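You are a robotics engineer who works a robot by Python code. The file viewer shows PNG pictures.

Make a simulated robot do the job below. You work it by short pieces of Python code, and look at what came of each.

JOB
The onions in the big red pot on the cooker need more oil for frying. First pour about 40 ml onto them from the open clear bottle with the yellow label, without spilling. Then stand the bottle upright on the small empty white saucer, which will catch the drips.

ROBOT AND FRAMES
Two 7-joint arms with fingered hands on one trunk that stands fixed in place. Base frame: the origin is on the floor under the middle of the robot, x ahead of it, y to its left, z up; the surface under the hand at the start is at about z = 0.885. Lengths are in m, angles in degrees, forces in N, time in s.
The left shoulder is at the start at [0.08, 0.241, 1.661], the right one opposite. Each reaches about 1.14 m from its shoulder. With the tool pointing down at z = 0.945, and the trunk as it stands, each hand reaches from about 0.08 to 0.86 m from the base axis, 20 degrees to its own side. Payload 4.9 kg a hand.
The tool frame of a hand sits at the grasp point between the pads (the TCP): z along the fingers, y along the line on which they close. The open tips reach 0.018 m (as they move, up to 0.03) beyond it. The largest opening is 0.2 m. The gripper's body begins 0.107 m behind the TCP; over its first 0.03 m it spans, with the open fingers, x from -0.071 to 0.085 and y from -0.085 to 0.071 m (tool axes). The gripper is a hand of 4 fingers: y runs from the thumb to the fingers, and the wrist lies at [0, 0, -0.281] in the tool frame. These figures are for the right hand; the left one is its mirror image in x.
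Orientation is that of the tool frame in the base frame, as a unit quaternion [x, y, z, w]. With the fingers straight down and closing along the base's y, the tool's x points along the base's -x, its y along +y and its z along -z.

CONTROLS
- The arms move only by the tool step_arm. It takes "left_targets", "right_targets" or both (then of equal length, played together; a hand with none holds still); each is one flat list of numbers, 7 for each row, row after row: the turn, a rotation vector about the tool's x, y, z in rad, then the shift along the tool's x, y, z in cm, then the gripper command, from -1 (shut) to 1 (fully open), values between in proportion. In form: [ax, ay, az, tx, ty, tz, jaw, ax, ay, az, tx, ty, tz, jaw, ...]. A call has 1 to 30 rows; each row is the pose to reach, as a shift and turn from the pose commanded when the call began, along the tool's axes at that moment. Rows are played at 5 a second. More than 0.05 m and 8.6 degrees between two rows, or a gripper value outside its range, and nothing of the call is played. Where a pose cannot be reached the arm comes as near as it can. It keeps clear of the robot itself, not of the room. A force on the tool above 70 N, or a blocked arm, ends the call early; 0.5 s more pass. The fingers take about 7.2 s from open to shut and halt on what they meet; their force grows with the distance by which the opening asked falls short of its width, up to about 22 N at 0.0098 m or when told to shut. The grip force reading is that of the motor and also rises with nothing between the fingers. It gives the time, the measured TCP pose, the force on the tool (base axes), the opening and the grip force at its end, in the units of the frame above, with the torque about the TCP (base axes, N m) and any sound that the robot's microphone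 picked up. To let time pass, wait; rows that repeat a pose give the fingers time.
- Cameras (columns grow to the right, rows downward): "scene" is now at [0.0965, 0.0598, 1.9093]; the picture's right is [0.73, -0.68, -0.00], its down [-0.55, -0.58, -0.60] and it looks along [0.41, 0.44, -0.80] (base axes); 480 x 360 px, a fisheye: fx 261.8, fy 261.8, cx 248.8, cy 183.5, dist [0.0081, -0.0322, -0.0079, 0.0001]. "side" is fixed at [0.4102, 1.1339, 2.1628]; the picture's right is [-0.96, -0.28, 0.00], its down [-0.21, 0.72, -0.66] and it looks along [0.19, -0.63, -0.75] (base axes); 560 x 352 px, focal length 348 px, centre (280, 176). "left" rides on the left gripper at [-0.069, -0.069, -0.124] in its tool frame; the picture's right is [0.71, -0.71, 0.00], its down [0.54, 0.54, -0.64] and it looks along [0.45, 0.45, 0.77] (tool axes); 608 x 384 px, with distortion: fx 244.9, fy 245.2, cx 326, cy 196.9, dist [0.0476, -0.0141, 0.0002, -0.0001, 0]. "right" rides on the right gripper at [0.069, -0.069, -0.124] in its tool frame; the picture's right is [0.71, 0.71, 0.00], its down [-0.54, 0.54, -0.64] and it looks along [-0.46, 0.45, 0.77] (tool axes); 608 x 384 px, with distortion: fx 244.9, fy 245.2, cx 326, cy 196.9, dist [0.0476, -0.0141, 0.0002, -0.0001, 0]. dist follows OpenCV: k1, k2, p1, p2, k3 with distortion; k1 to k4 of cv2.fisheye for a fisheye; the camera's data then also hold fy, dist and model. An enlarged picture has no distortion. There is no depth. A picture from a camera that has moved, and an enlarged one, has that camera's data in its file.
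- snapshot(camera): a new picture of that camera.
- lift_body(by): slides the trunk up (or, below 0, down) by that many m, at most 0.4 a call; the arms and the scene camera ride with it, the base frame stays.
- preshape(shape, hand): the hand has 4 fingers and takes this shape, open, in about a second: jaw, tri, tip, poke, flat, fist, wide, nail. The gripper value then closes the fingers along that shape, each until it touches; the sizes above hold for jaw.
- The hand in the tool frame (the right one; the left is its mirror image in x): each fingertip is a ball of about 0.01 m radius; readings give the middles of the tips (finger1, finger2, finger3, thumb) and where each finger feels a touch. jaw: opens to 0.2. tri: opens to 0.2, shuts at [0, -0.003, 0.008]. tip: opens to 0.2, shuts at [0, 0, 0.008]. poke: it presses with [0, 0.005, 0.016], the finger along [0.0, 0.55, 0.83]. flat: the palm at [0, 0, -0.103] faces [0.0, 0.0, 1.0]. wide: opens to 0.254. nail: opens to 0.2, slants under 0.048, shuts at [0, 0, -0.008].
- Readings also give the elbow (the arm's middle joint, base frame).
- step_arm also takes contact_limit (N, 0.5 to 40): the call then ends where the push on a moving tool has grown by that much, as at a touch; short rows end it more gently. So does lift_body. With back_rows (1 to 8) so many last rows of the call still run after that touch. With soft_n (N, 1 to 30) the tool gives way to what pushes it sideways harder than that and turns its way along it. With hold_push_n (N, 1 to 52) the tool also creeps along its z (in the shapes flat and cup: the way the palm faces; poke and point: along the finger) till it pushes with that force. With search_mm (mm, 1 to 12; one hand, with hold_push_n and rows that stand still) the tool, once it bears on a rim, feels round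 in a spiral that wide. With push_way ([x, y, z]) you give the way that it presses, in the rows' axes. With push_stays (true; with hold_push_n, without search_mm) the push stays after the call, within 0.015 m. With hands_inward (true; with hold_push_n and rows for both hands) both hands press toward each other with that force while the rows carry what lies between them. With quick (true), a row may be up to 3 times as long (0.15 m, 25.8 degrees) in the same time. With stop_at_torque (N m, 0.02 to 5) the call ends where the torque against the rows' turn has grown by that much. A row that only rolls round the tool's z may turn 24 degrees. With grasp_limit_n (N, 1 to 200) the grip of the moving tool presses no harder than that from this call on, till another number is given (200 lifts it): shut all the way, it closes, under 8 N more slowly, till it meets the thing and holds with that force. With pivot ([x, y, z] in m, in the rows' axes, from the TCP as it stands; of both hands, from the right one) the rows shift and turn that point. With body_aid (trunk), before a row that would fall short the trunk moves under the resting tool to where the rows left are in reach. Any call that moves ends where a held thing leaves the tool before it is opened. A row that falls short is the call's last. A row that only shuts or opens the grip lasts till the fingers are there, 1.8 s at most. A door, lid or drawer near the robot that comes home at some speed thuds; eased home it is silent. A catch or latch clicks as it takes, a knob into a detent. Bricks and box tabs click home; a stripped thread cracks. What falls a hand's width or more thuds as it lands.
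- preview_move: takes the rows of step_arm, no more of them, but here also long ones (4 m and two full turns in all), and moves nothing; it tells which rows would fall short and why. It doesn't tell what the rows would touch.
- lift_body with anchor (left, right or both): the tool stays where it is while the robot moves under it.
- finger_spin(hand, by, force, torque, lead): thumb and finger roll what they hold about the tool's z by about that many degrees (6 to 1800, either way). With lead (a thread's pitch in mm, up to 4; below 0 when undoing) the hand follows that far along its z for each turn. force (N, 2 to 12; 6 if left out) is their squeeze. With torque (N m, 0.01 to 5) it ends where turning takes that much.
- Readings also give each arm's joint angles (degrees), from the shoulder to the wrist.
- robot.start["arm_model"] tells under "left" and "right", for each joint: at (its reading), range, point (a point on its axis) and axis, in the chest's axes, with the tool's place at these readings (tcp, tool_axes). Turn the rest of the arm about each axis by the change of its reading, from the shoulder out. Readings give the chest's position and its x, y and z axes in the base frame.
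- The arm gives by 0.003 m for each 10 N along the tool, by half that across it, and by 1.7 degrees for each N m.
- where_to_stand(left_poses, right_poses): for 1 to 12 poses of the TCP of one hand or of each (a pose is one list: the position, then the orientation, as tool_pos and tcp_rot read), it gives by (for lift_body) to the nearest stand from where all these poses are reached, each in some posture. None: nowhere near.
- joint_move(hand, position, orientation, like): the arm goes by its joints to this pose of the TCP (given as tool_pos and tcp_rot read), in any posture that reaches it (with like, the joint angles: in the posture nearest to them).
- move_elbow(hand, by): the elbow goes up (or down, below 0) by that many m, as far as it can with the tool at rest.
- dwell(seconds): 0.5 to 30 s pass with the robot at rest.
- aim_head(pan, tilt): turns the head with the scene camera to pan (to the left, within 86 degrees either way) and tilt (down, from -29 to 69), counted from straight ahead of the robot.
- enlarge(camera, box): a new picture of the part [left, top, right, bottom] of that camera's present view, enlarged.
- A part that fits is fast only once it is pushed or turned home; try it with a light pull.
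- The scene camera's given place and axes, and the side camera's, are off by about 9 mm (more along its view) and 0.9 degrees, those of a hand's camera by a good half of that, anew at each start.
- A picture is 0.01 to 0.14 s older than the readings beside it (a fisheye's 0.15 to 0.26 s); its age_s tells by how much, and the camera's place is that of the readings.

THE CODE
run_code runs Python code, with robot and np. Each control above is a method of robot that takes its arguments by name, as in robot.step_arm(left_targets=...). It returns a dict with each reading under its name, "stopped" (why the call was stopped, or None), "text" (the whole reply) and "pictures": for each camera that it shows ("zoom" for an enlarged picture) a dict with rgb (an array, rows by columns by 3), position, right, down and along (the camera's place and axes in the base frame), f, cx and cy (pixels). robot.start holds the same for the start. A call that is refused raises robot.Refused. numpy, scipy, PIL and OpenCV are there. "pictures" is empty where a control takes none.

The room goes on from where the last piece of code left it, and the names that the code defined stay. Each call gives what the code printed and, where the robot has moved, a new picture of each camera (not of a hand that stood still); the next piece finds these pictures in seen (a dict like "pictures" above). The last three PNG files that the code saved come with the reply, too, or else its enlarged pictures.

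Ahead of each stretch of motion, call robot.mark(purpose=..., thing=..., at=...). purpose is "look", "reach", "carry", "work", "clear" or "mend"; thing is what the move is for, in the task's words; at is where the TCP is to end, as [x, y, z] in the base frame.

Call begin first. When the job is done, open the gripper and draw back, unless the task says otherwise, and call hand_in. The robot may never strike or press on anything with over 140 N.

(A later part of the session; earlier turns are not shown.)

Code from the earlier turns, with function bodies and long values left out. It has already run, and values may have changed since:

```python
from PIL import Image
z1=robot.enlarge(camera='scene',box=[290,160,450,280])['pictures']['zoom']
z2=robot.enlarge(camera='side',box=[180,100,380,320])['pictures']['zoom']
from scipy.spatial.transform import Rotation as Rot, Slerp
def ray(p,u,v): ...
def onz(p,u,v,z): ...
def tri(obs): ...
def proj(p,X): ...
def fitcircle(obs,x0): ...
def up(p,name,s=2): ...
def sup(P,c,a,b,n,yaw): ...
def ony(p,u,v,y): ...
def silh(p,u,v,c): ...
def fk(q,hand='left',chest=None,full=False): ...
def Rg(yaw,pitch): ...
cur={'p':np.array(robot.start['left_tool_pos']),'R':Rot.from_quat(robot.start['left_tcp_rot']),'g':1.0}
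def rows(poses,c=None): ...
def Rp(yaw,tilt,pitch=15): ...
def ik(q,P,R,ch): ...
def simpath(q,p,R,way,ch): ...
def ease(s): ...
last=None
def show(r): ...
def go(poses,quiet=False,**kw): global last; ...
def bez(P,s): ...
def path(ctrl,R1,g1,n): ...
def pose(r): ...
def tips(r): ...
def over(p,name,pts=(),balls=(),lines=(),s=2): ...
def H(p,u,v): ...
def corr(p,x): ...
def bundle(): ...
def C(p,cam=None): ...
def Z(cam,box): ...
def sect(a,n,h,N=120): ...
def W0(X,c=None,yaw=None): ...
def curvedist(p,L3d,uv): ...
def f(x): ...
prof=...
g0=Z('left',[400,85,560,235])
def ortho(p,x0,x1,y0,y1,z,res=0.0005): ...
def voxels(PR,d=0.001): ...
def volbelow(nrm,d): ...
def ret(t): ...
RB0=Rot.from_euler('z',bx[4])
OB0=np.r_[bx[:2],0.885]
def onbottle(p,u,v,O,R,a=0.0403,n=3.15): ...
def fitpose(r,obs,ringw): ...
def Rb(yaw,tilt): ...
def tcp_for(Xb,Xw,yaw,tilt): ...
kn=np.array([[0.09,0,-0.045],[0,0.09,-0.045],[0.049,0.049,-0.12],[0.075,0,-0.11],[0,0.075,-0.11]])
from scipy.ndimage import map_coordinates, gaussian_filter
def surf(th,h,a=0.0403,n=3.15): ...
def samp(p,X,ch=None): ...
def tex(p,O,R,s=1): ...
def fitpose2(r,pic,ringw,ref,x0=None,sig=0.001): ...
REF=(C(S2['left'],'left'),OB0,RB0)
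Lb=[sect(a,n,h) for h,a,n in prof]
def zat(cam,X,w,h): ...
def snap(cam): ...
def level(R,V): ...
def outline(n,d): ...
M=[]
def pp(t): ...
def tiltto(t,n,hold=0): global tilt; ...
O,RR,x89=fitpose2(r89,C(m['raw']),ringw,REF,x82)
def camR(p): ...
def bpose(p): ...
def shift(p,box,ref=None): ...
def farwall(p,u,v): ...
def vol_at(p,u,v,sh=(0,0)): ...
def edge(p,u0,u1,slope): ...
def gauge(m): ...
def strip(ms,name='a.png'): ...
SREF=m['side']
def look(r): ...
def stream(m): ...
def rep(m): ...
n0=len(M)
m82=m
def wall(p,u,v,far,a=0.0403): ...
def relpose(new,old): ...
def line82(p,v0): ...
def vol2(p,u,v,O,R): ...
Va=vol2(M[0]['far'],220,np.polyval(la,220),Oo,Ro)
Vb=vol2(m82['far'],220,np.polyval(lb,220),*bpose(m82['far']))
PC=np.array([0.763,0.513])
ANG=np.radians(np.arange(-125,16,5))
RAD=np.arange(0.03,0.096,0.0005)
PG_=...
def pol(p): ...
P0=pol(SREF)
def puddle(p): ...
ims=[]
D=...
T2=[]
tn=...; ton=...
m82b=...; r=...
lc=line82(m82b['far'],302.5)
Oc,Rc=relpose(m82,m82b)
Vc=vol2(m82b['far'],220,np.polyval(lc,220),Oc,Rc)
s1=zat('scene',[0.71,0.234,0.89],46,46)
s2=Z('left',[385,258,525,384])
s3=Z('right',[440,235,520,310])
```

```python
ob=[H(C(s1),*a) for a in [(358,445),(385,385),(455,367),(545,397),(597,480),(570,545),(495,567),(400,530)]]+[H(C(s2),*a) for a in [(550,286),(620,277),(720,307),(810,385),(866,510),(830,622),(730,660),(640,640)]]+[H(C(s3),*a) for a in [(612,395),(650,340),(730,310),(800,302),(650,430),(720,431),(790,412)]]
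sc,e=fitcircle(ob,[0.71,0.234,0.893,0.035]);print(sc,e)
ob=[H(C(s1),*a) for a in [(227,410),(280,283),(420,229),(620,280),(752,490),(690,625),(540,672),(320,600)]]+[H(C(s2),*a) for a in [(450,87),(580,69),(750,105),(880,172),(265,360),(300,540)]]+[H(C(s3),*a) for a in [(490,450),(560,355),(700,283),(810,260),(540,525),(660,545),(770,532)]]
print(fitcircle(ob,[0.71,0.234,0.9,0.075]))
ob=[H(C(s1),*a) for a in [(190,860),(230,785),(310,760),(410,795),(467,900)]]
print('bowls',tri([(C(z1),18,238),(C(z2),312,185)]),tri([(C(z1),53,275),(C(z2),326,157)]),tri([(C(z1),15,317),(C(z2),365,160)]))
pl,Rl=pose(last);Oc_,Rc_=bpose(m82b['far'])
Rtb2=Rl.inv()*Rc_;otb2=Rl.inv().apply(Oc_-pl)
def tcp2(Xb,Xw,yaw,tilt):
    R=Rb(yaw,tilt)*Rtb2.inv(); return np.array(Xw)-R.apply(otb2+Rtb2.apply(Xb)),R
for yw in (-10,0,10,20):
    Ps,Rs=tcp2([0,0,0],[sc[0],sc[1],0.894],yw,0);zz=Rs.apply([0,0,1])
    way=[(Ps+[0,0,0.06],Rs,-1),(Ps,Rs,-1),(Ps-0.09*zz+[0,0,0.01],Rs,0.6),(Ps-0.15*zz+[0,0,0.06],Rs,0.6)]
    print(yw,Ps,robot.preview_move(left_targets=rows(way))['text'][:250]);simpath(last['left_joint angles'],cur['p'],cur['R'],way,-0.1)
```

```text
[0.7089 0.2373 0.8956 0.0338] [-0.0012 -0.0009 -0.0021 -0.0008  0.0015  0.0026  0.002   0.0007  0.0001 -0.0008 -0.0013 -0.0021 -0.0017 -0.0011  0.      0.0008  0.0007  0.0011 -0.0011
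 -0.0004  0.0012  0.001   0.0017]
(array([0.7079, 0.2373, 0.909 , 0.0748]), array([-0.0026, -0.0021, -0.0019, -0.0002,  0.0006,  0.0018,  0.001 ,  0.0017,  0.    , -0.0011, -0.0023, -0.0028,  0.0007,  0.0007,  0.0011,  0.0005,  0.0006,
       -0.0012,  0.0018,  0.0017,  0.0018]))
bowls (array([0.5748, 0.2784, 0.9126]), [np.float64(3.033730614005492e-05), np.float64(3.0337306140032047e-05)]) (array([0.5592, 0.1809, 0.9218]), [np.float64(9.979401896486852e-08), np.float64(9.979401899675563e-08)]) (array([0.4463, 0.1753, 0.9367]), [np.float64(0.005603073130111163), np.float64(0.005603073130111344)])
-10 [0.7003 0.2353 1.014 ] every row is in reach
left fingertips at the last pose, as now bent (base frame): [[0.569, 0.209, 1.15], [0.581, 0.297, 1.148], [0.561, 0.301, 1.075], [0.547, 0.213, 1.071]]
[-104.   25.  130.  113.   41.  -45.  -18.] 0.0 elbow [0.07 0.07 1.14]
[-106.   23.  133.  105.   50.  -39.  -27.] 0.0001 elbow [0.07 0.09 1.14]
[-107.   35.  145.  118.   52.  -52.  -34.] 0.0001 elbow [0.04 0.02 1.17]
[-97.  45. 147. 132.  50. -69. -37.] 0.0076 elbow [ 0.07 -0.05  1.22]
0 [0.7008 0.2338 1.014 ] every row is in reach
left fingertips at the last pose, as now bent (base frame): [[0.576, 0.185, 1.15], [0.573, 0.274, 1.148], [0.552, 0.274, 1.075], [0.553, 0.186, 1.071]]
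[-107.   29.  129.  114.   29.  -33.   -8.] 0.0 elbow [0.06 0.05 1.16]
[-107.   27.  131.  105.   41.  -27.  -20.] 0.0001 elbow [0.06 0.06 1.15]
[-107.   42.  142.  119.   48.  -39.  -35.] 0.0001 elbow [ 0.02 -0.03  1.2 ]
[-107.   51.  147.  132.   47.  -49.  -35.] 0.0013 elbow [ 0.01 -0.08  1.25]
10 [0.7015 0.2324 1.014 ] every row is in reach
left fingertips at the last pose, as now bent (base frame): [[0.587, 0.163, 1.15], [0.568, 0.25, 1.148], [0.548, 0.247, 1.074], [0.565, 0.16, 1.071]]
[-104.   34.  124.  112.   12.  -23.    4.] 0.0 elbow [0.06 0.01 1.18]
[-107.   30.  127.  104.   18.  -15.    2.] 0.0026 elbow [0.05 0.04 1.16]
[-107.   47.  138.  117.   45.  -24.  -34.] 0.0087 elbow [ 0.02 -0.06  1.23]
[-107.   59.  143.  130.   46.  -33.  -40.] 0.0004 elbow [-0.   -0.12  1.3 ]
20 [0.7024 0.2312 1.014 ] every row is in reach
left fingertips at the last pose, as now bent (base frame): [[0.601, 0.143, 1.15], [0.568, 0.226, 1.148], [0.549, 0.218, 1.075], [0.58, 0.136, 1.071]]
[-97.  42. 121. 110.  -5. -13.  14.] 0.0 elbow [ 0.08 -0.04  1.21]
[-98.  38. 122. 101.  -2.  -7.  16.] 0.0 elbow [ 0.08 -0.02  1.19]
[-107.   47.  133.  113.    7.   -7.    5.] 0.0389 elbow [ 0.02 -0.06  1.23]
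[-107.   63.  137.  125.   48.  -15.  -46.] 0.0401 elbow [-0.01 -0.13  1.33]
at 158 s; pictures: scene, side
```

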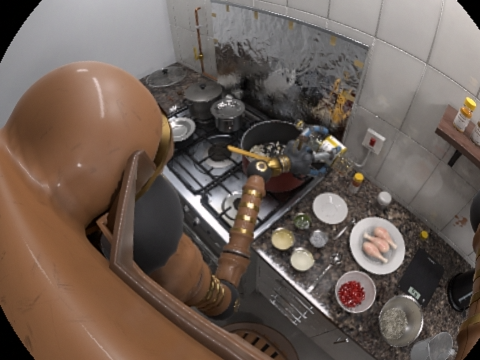

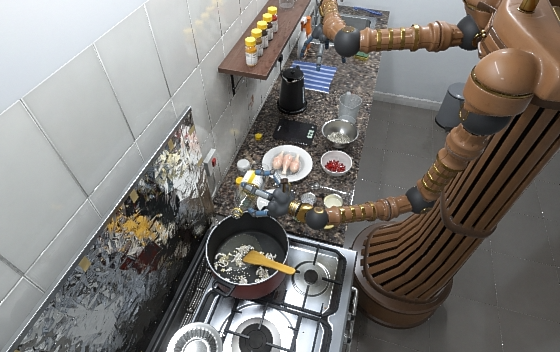

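```python
SC=np.array([0.7088,0.237,0.8945])
Ps,Rs=tcp2([0,0,0],SC,0,0)
ps=path([[0.752,0.335,1.175],Ps+[0.005,0.0,0.16],Ps+[0,0,0.024]],Rs,-1.0,22)
cl=[]
for p,R,g in ps:
    pts=np.vstack([p+R.apply(kn),p+R.apply(otb2+Rtb2.apply(np.vstack([sect(a,n,h,16) for h,a,n in prof])))])
    dr=np.maximum(np.linalg.norm(pts[:,:2]-[0.711,0.548],axis=1)-0.2,0);dz=np.maximum(pts[:,2]-1.041,0);cl.append(np.hypot(dr,dz).min())
print(np.round(cl,3))
pv=robot.preview_move(left_targets=rows(ps))['text'];print(pv)
if min(cl)>0.021 and pv.startswith('every'):
    robot.mark(purpose='carry',thing='bottle to the small empty white saucer',at=[float(x) for x in Ps])
    r=go(ps);rab=r
    t1=zat('side',[0.70,0.237,1.02],110,85);t2=zat('scene',[0.71,0.237,1.03],75,75);t3=snap('left');t4=Z('left',[400,95,550,245]);t5=Z('right',[430,235,520,384])
    up(t1,'a.png');up(t2,'b.png');up(t4,'c.png')
```

```text
[0.029 0.032 0.038 0.041 0.043 0.046 0.049 0.052 0.055 0.058 0.061 0.063 0.064 0.065 0.066 0.067 0.067 0.067 0.066 0.065 0.064 0.063]
every row is in reach
left fingertips at the last pose, as now bent (base frame): [[0.72, 0.189, 1.075], [0.717, 0.278, 1.072], [0.696, 0.278, 0.999], [0.698, 0.189, 0.995]]
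{'stopped': None, 'time_s': 166.4, 'left_tool_pos': [0.6989, 0.2325, 1.0393], 'left_tcp_rot': [0.291, 0.742, 0.236, 0.556], 'left_wrist_force': [-0.2, -0.7, -2.4], 'left_torque': [0.02, 0.04, 0.06], 'left_gripper_width': 0.1009, 'left_grasp_force': 15.0, 'left_shape': 'jaw', 'left_fingertips': [[-0.0597, -0.0036, 0.0076], [0.0044, 0.0579, 0.0078], [0.0599, 0.0037, 0.007], [0.0, -0.0607, 0.0082]], 'left_touch': [[-0.055, 0.002, 0.0076], [-0.0015, 0.0528, 0.0073], [0.0546, -0.0005, 0.0083], [0.0054, -0.0562, 0.0091]], 'left_joint angles': [-91.3, 39.8, 129.0, 110.0, 43.6, -40.1, -36.0], 'left_elbow': [0.1069, -0.0246, 1.1999], "left joints allow a turn about the tool's z of": [150.0, -250.0], 'chest position': [0.0074, -0.0019, 1.5618]}
err [-0.0017 -0.001   0.0008] [0.0357 0.016  0.0408]
at 168 s; pictures: scene, left, side, a.png, b.png, c.png
```

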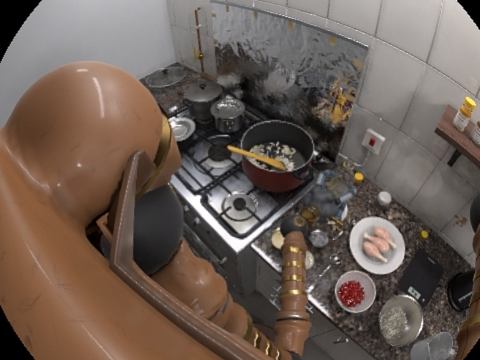

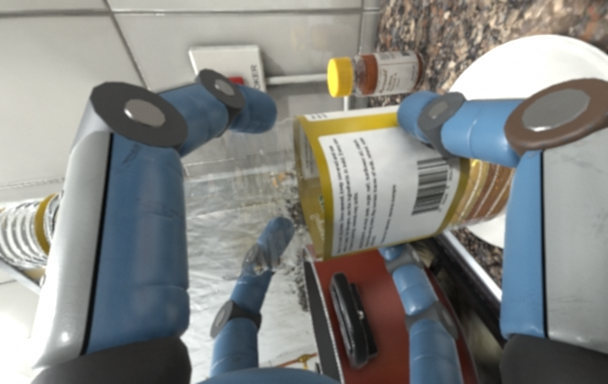

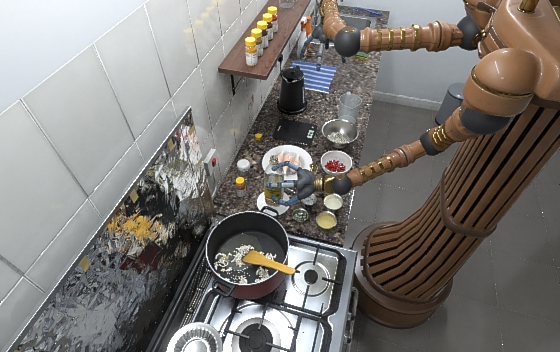

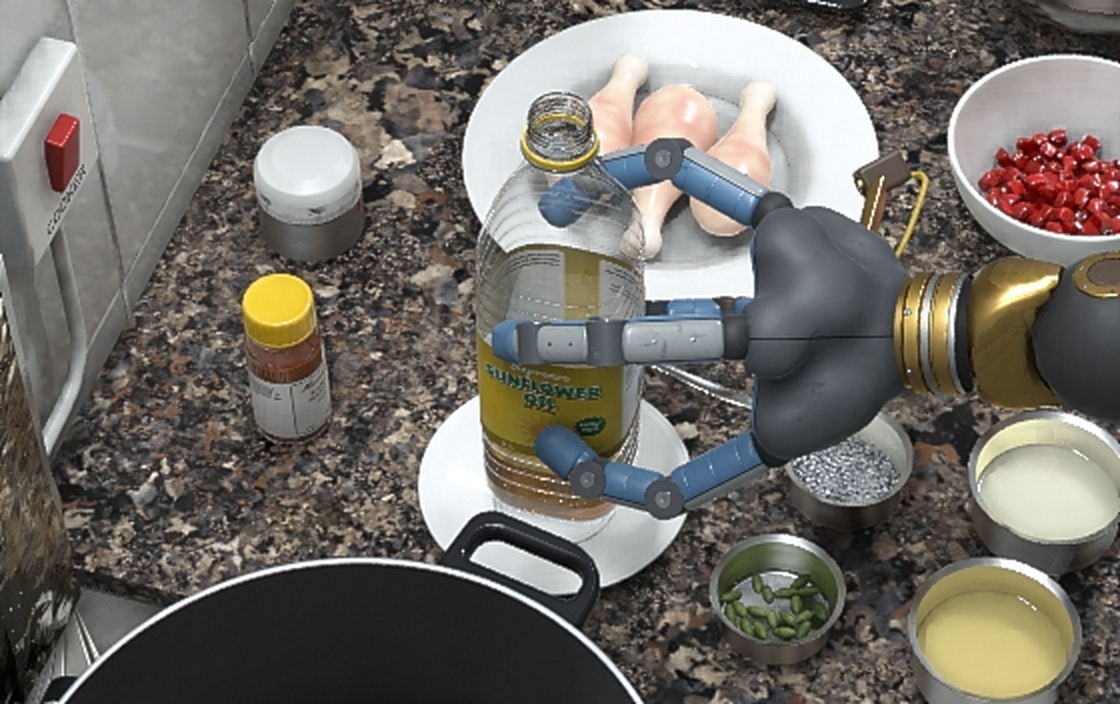

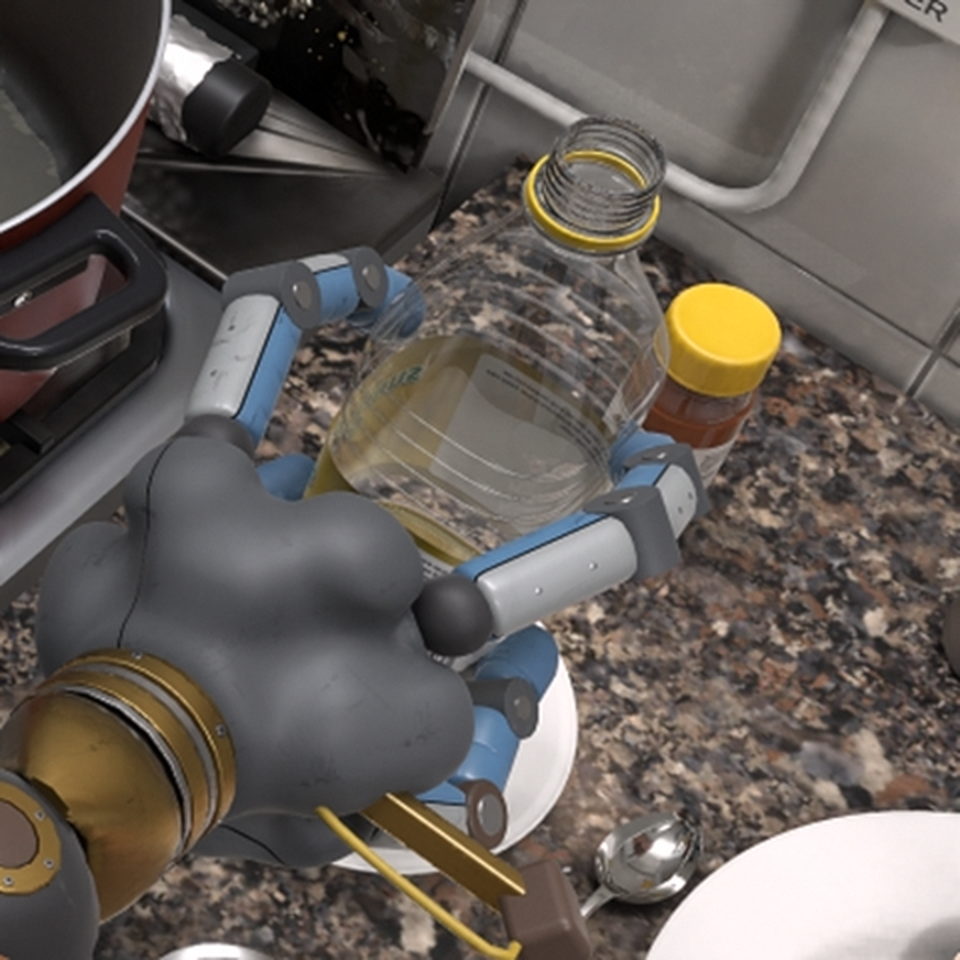

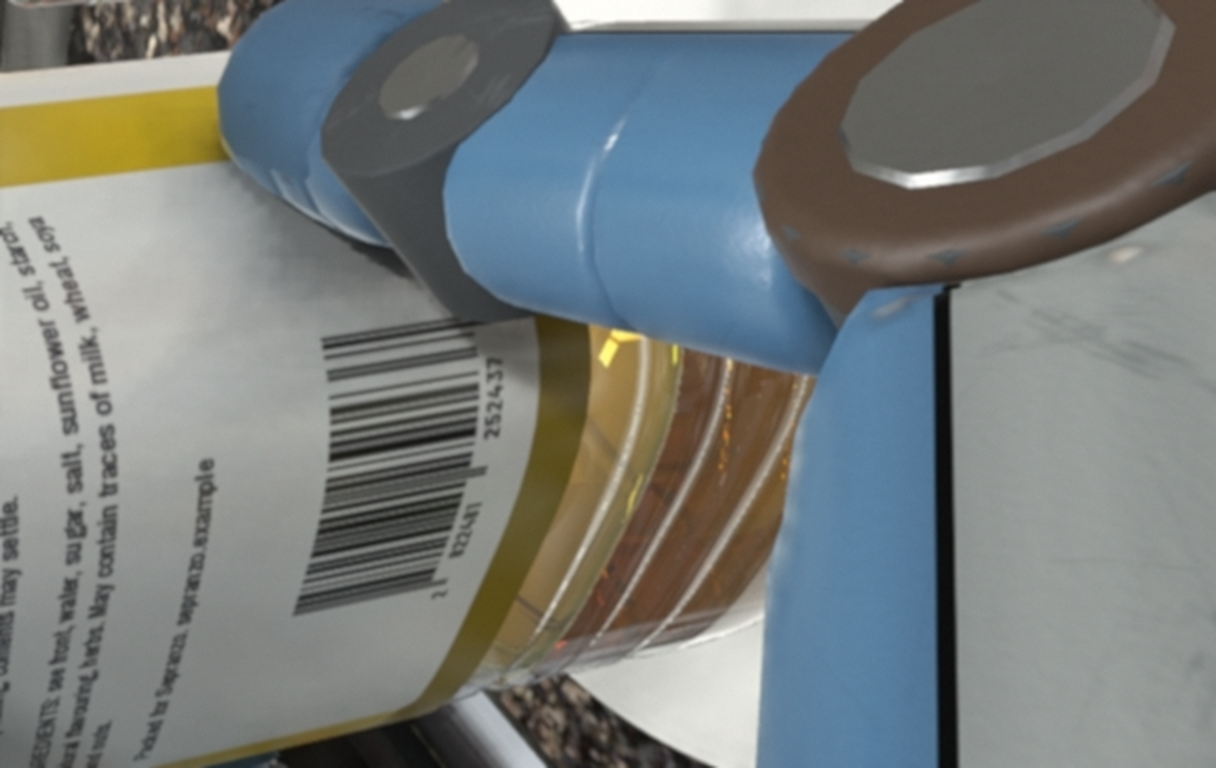

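```python
ringw,e=tri([H(C(t1),560,141),H(C(t2),594,199)]);print(ringw,e)
O,RR,xa=fitpose2(rab,C(t3),ringw,REF,x89);print('axis',RR.apply([0,0,1]),'base',O,'vs',SC)
for nm,p,(O_,R_),lab,oil in (('now',t4,(O,RR),[(590,360),(575,460),(535,560),(495,640)],[(683,360),(660,460),(612,550),(570,620)]),('before',g0,(OB0,RB0),[(590,380),(580,480),(540,590),(500,660)],[(625,380),(615,480),(575,580),(535,655)])):
    a=np.array([onbottle(C(p),u/2,v/2,O_,R_) for u,v in lab]);b=np.array([onbottle(C(p),u/2,v/2,O_,R_,a=0.039) for u,v in oil]);n=R_.inv().apply([0,0,1])
    print(nm,a[:,2],b@n,volbelow(n,np.mean(b@n)-(a[:,2].mean()-0.0564)))
sau=[np.r_[SC[:2],0]+sect(0.0748,2,0.909),np.r_[SC[:2],0]+sect(0.0338,2,0.8956)]
bl=[O+RR.apply(L) for L in (Lb[0],Lb[4],Lb[5],Lb[-1])]
over(C(t1),'a.png',lines=bl+sau);over(C(t3),'b.png',lines=bl+sau);over(C(t5),'c.png',lines=bl+sau)
```

```text
[0.7039 0.2334 1.1735] [np.float64(0.0008807986180671523), np.float64(0.0008807986180673305)]
[ 0.0007  0.0025 -0.0003] [ 0.5965 -0.7988 -0.9566] 49.409386248656254 ring res [ 0.9596  0.8925 -0.2127]
axis [-0.0011  0.0005  1.    ] base [0.7052 0.2342 0.9179] vs [0.7088 0.237  0.8945]
now [0.0604 0.06   0.0597 0.0594] [0.0474 0.0467 0.047  0.0472] 225.93657569820166
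before [0.0602 0.0596 0.0591 0.06  ] [0.0547 0.0536 0.0532 0.0534] 262.73104731357296
at 168 s; pictures: a.png, b.png, c.png
```

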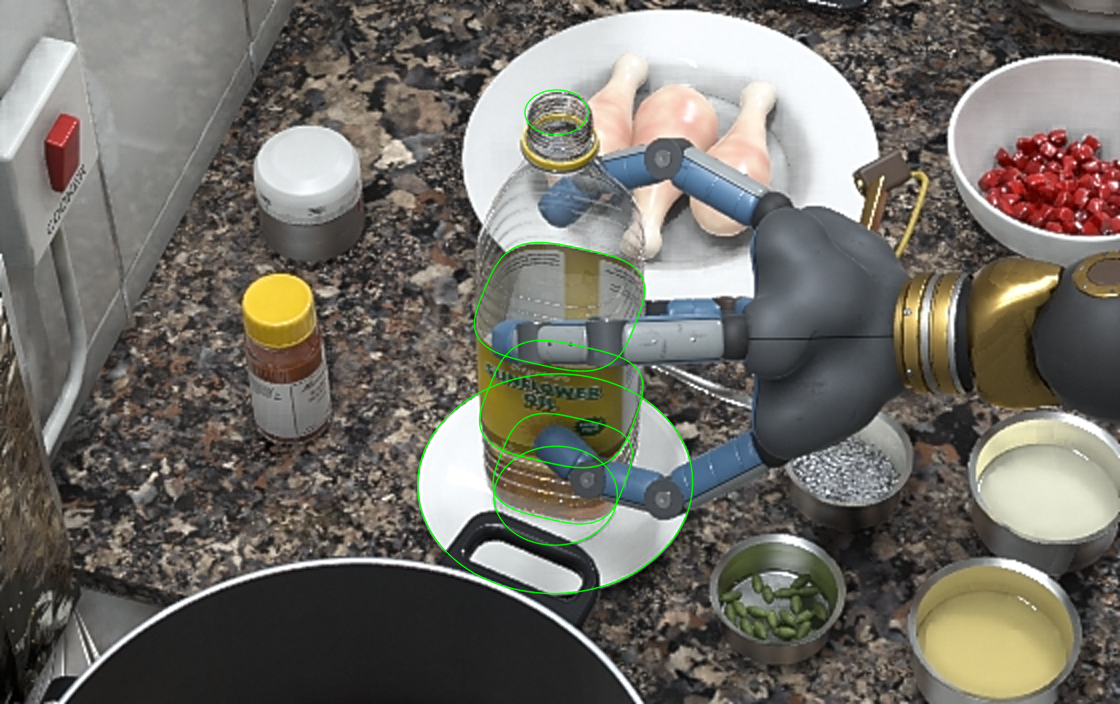

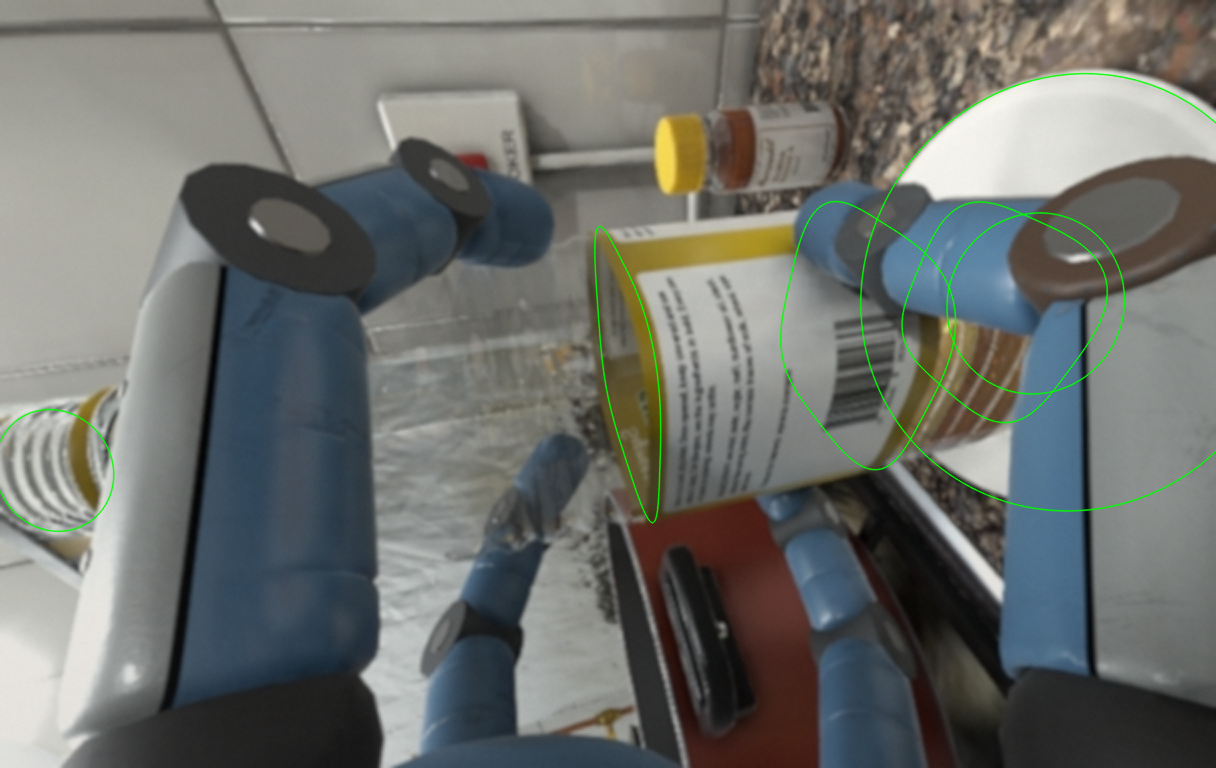

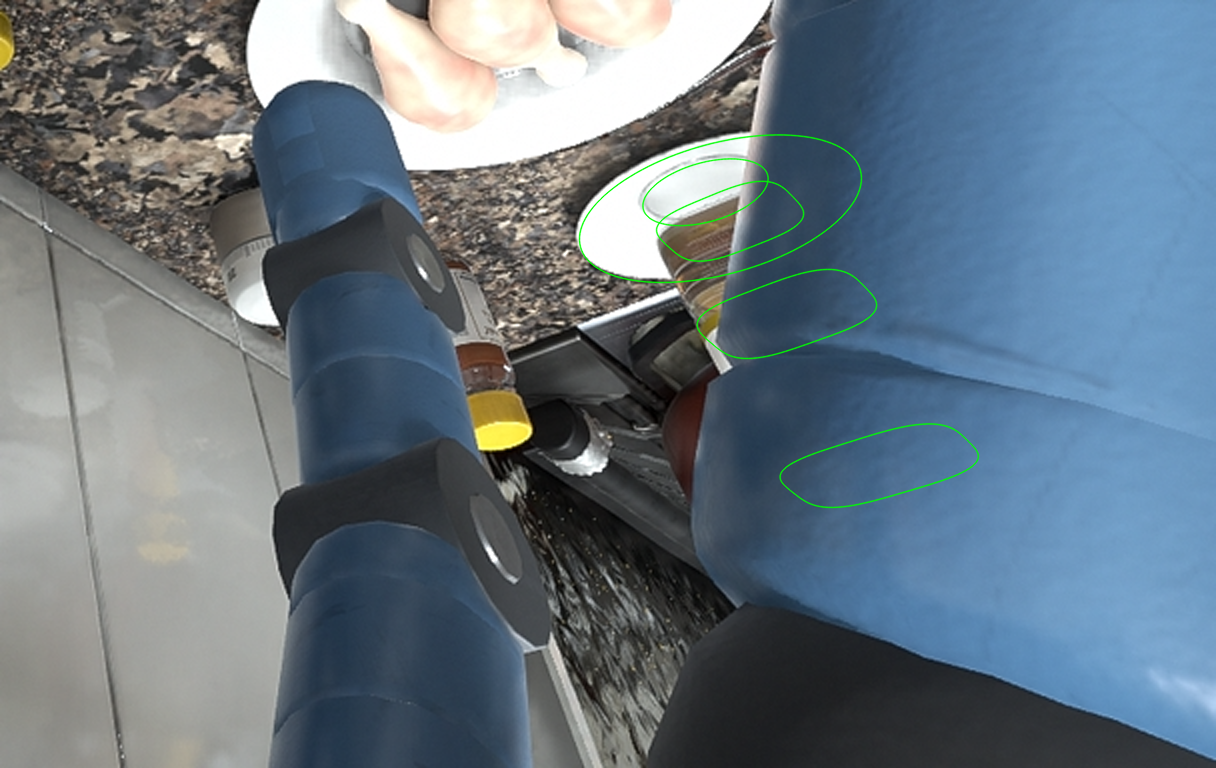

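```python
p0=cur['p'].copy()
dz=[0.003,0.007,0.011,0.014]+list(np.arange(0.016,0.0315,0.0015))
ps=[(p0+np.r_[np.array([0.0035,0.002])*min(1,z/0.011),-z],cur['R'],-1.0) for z in dz]
robot.mark(purpose='carry',thing='bottle onto the small empty white saucer',at=[float(x) for x in p0+[0.0035,0.002,-0.023]])
r=go(ps,contact_limit=3);rdn=r
print(np.array(r['left_tool_pos'])-rab['left_tool_pos'])
t1=zat('side',[0.70,0.237,1.02],110,85);t5=Z('right',[455,250,515,310])
up(t1,'a.png');up(t5,'b.png')
```

```text
STOP time_s: 172.4
left_tool_pos: [0.7033, 0.236, 1.0108]
left_tcp_rot: [0.292, 0.743, 0.234, 0.555]
left_wrist_force: [-0.7, 0.7, -1.0]
left_torque: [-0.02, 0.06, -0.01]
left_gripper_width: 0.1002
left_grasp_force: 15.0
left_shape: jaw
left_fingertips: [[-0.0597, -0.0038, 0.0081], [0.0044, 0.0579, 0.0078], [0.0589, 0.0045, 0.0086], [0.0, -0.0607, 0.0082]]
left_touch: [[-0.0547, 0.0006, 0.0068], [-0.0012, 0.0534, 0.0068], [0.0552, 0.0005, 0.008], [0.0053, -0.056, 0.0086]]
left_joint angles: [-91.5, 37.3, 129.1, 105.5, 47.5, -37.6, -38.6]
left_elbow: [0.1061, -0.0119, 1.1882]
right_tool_pos: [0.6708, -0.5247, 1.2108]
right_tcp_rot: [0.0, 1.0, 0.001, -0.001]
right_wrist_force: [-0.7, -0.2, 0.0]
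right_torque: [0.0, 0.03, 0.01]
right_gripper_width: 0.1998
right_grasp_force: 0.0
right_shape: jaw
right_fingertips: [[0.1091, -0.0003, 0.0087], [0.0002, 0.1086, 0.0083], [-0.1088, 0.0006, 0.0084], [0.0002, -0.1101, 0.0079]]
right_joint angles: [-18.7, 83.8, 91.9, 92.8, 96.4, 88.4, 15.6]
right_elbow: [0.5131, -0.1382, 1.5094]
left joints allow a turn about the tool's z of: [150.0, -250.0]
trunk travel left (down, up): [-0.579, 0.261]
chest position: [0.0073, -0.0018, 1.5618]
chest axes: [[1.0, 0.0001, -0.0043], [-0.0001, 1.0, 0.001], [0.0043, -0.001, 1.0]]
head pan, tilt: [46.9, 52.9]
stopped in row 15 (left hand): the force on the tool changed by as much as was asked; the commanded pose now lies on the row's line, as far along as the tool got
{'stopped': "stopped in row 15 (left hand): the force on the tool changed by as much as was asked; the commanded pose now lies on the row's line, as far along as the tool got", 'time_s': 172.4, 'left_tool_pos': [0.7033, 0.236, 1.0108], 'left_tcp_rot': [0.292, 0.743, 0.234, 0.555], 'left_wrist_force': [-0.7, 0.7, -1.0], 'left_torque': [-0.02, 0.06, -0.01], 'left_gripper_width': 0.1002, 'left_grasp_force': 15.0, 'left_shape': 'jaw', 'left_fingertips': [[-0.0597, -0.0038, 0.0081], [0.0044, 0.0579, 0.0078], [0.0589, 0.0045, 0.0086], [0.0, -0.0607, 0.0082]], 'left_touch': [[-0.0547, 0.0006, 0.0068], [-0.0012, 0.0534, 0.0068], [0.0552, 0.0005, 0.008], [0.0053, -0.056, 0.0086]], 'left_joint angles': [-91.5, 37.3, 129.1, 105.5, 47.5, -37.6, -38.6], 'left_elbow': [0.1061, -0.0119, 1.1882], "left joints allow a turn about the tool's z of": [150.0, -250.0], 'chest position': [0.0073, -0.0018, 1.5618]}
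err [0. 0. 0.] [0. 0. 0.]
[ 0.0044  0.0035 -0.0285]
at 173 s; pictures: scene, left, side, a.png, b.png
```

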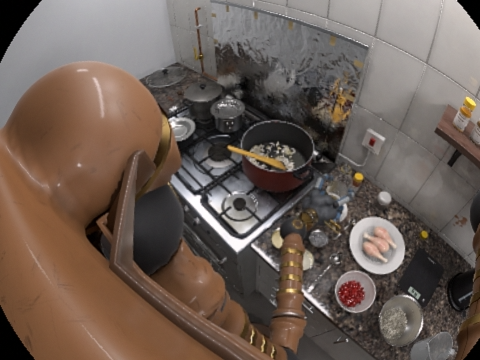

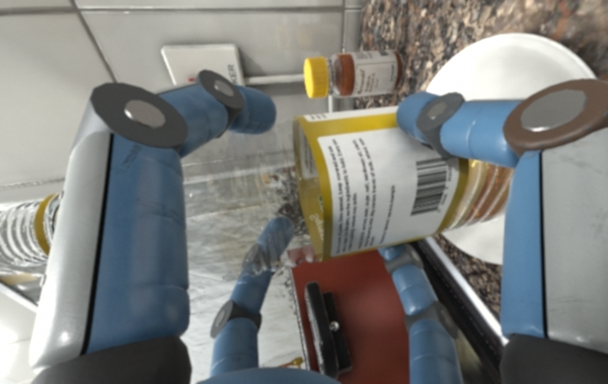

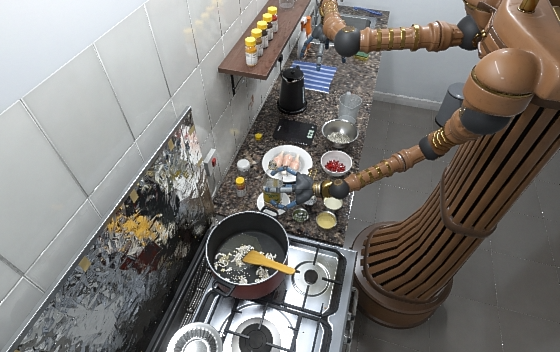

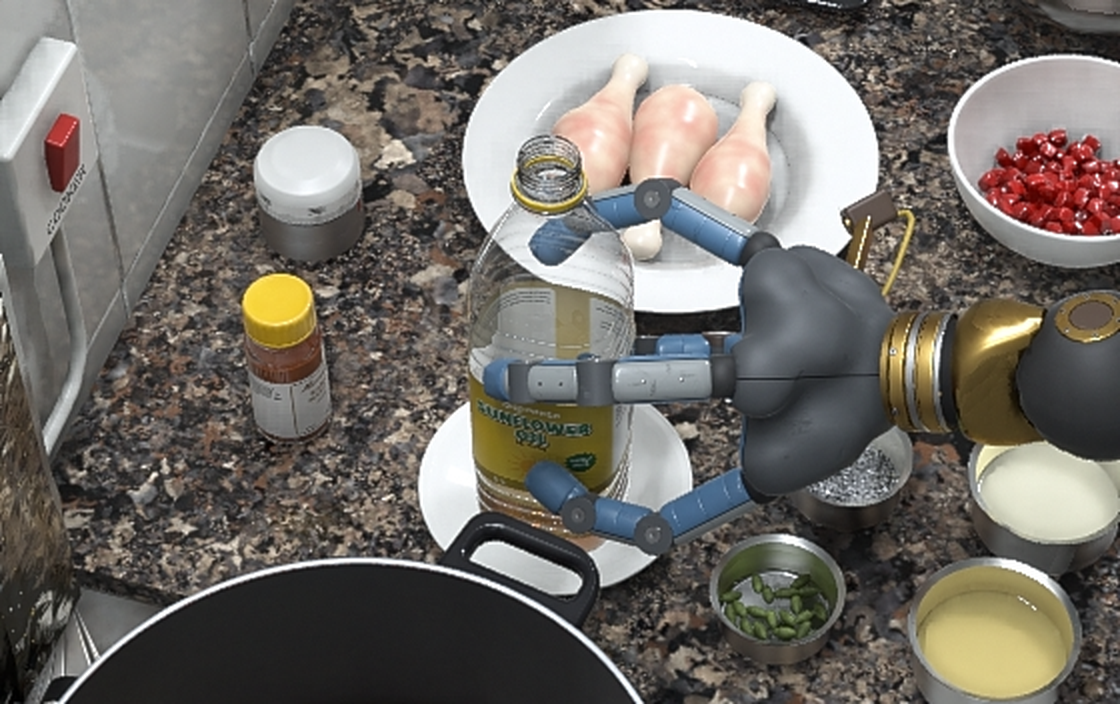

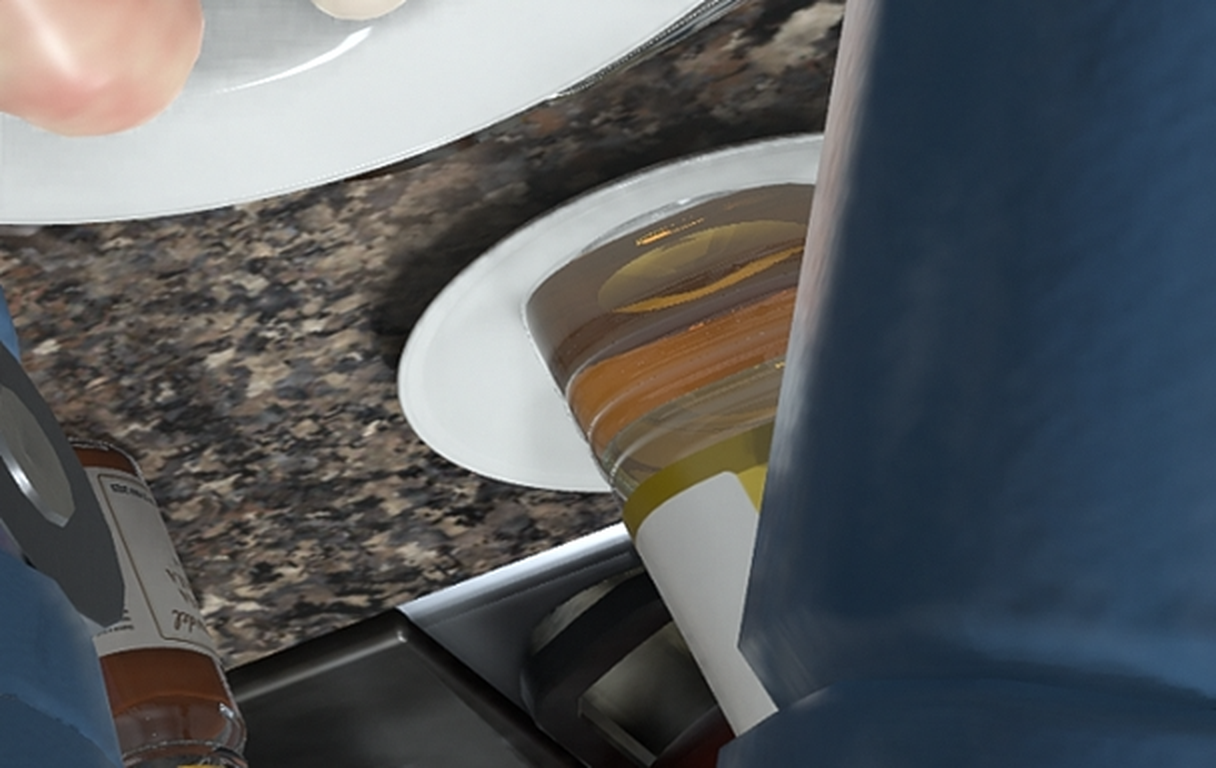

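```python
zz=cur['R'].apply([0,0,1]);p0=cur['p'].copy();PE=p0-0.14*zz+[0,0,0.045]
robot.mark(purpose='clear',thing='bottle on the saucer',at=[float(x) for x in PE])
r=go([(p0,cur['R'],0.62)]*2)
print(tips(r))
t1=zat('side',[0.70,0.237,1.02],110,85);up(t1,'a.png')
ps=path([p0-0.09*zz,PE],cur['R'],0.62,11)
pv=robot.preview_move(left_targets=rows(ps))['text'];print(pv)
if r['left_gripper_width']>0.15 and not r.get('left_touch') and pv.startswith('every'):
    r=go(ps)
    u1=zat('side',[0.72,0.33,1.0],190,150);u2=zat('scene',[0.72,0.33,0.98],150,130)
    up(u1,'b.png');up(u2,'c.png')
```

```text
{'stopped': None, 'time_s': 175.9, 'left_tool_pos': [0.7029, 0.2357, 1.0107], 'left_tcp_rot': [0.293, 0.742, 0.234, 0.555], 'left_wrist_force': [-0.6, -0.6, 0.5], 'left_mean force': [-0.17, -0.25, -0.42], 'left_torque': [-0.03, 0.0, -0.02], 'left_gripper_width': 0.1602, 'left_grasp_force': 0.1, 'left_shape': 'jaw', 'left_fingertips': [[-0.0909, 0.0005, 0.0082], [0.0003, 0.0912, 0.0085], [0.0909, 0.0012, 0.0092], [0.0, -0.0903, 0.0078]], 'left_joint angles': [-91.6, 37.2, 129.2, 105.5, 47.9, -37.5, -38.8], 'left_elbow': [0.1054, -0.0082, 1.1897], "left joints allow a turn about the tool's z of": [150.0, -250.0], 'chest position': [0.007, -0.0019, 1.5619]}
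err [-0.0004 -0.0003 -0.0001] [ 0.0904 -0.0368 -0.1186]
[[0.7301 0.1731 1.0712]
 [0.727  0.3016 1.0695]
 [0.6927 0.3    0.9465]
 [0.6946 0.171  0.9478]]
every row is in reach
left fingertips at the last pose, as now bent (base frame): [[0.596, 0.168, 1.153], [0.592, 0.297, 1.152], [0.557, 0.295, 1.028], [0.561, 0.166, 1.029]]
{'stopped': None, 'time_s': 179.6, 'left_tool_pos': [0.5693, 0.2299, 1.0945], 'left_tcp_rot': [0.292, 0.742, 0.235, 0.555], 'left_wrist_force': [0.2, 0.8, -0.7], 'left_torque': [-0.01, 0.01, -0.02], 'left_gripper_width': 0.1602, 'left_grasp_force': 0.0, 'left_shape': 'jaw', 'left_fingertips': [[-0.0909, 0.0005, 0.0082], [0.0003, 0.0912, 0.0085], [0.0909, 0.0012, 0.0092], [0.0, -0.0903, 0.0078]], 'left_joint angles': [-92.3, 56.8, 146.4, 129.1, 50.3, -58.7, -48.2], 'left_elbow': [0.091, -0.1155, 1.2883], "left joints allow a turn about the tool's z of": [30.0, -220.0], 'chest position': [0.0054, -0.0008, 1.5615]}
err [ 0.0006 -0.0028  0.0003] [ 0.112  -0.0971  0.0302]
at 180 s; pictures: scene, left, side, a.png, b.png, c.png
```

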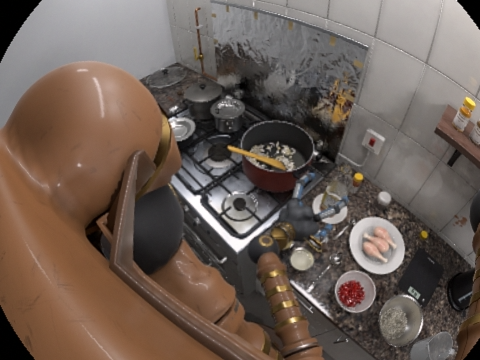

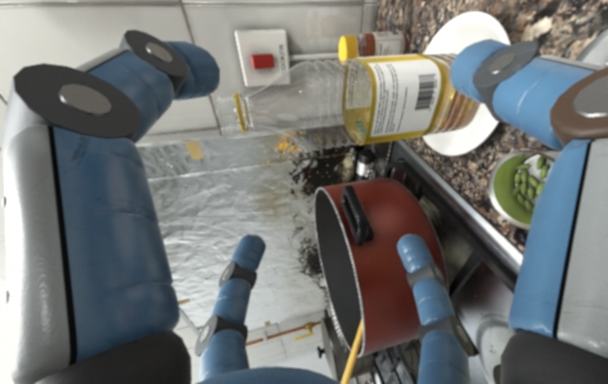

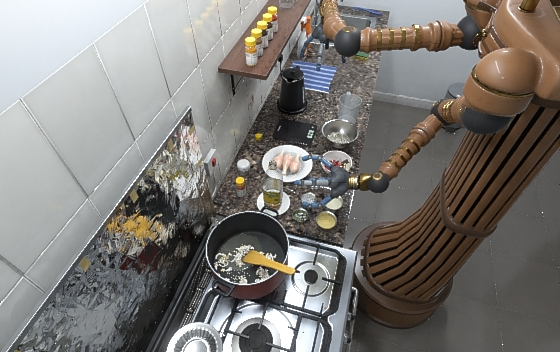

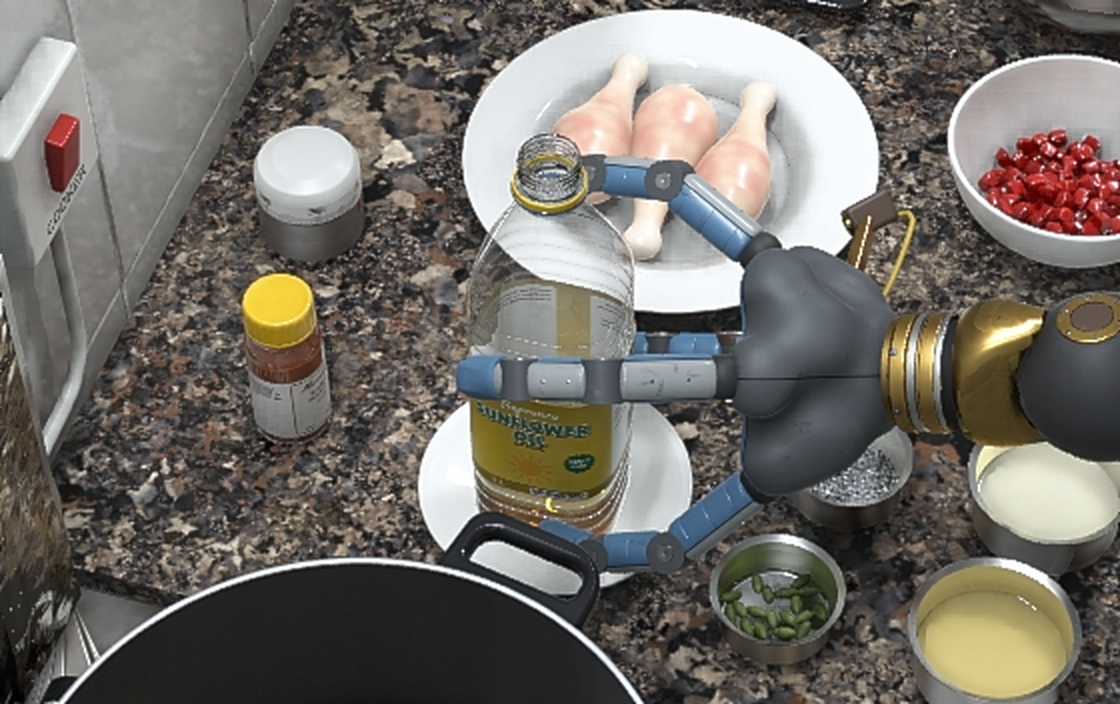

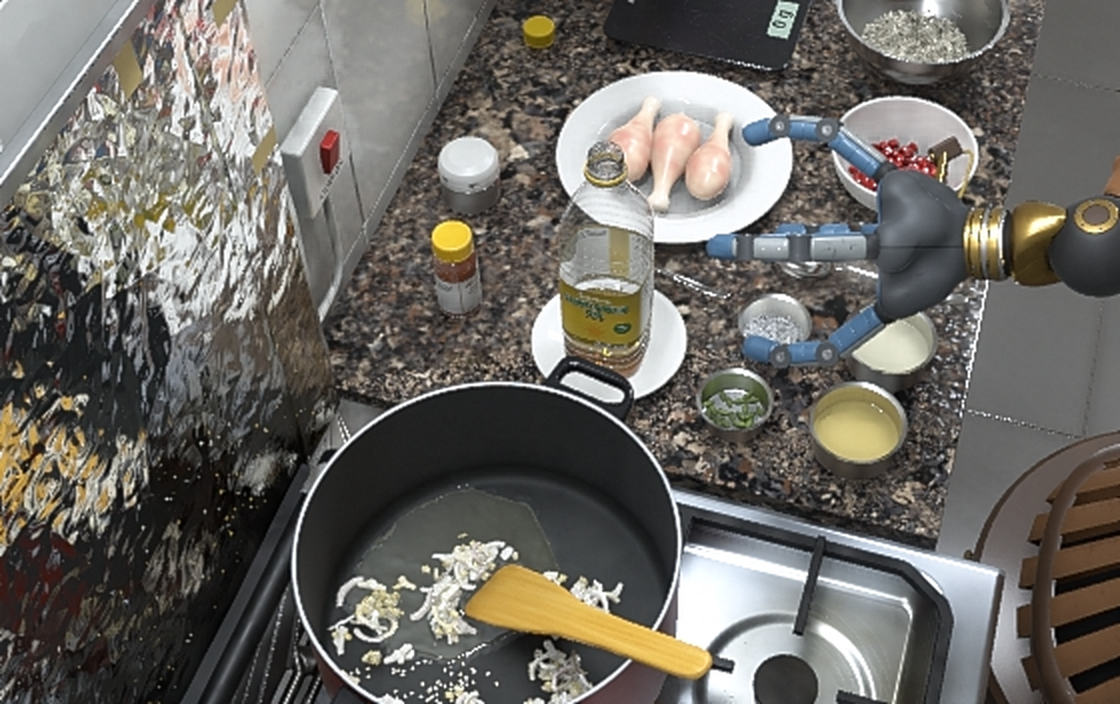

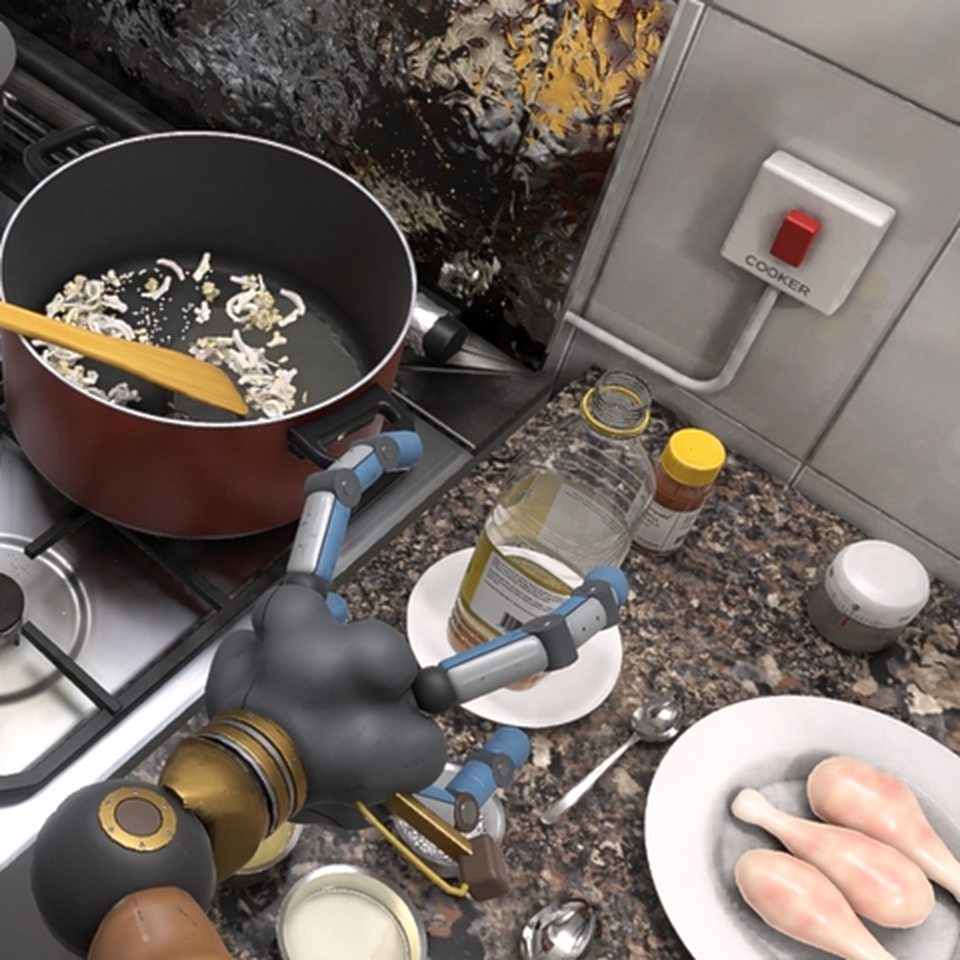

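```python
print(tri([H(C(u1),606,171),H(C(u2),616,411)]))
v1=Z('left',[205,10,515,170]);v2=Z('left',[405,50,495,145])
Of=np.array([0.7088,0.2365,0.8895]);Rf=Rot.identity()
over(C(v1),'a.png',lines=[Of+L for L in (Lb[0],Lb[4],Lb[5],Lb[-1])]);up(v2,'b.png')
```

```text
(array([0.7088, 0.2366, 1.1446]), [np.float64(0.0015060785877855532), np.float64(0.0015060785877857032)])
at 183 s; pictures: a.png, b.png
```

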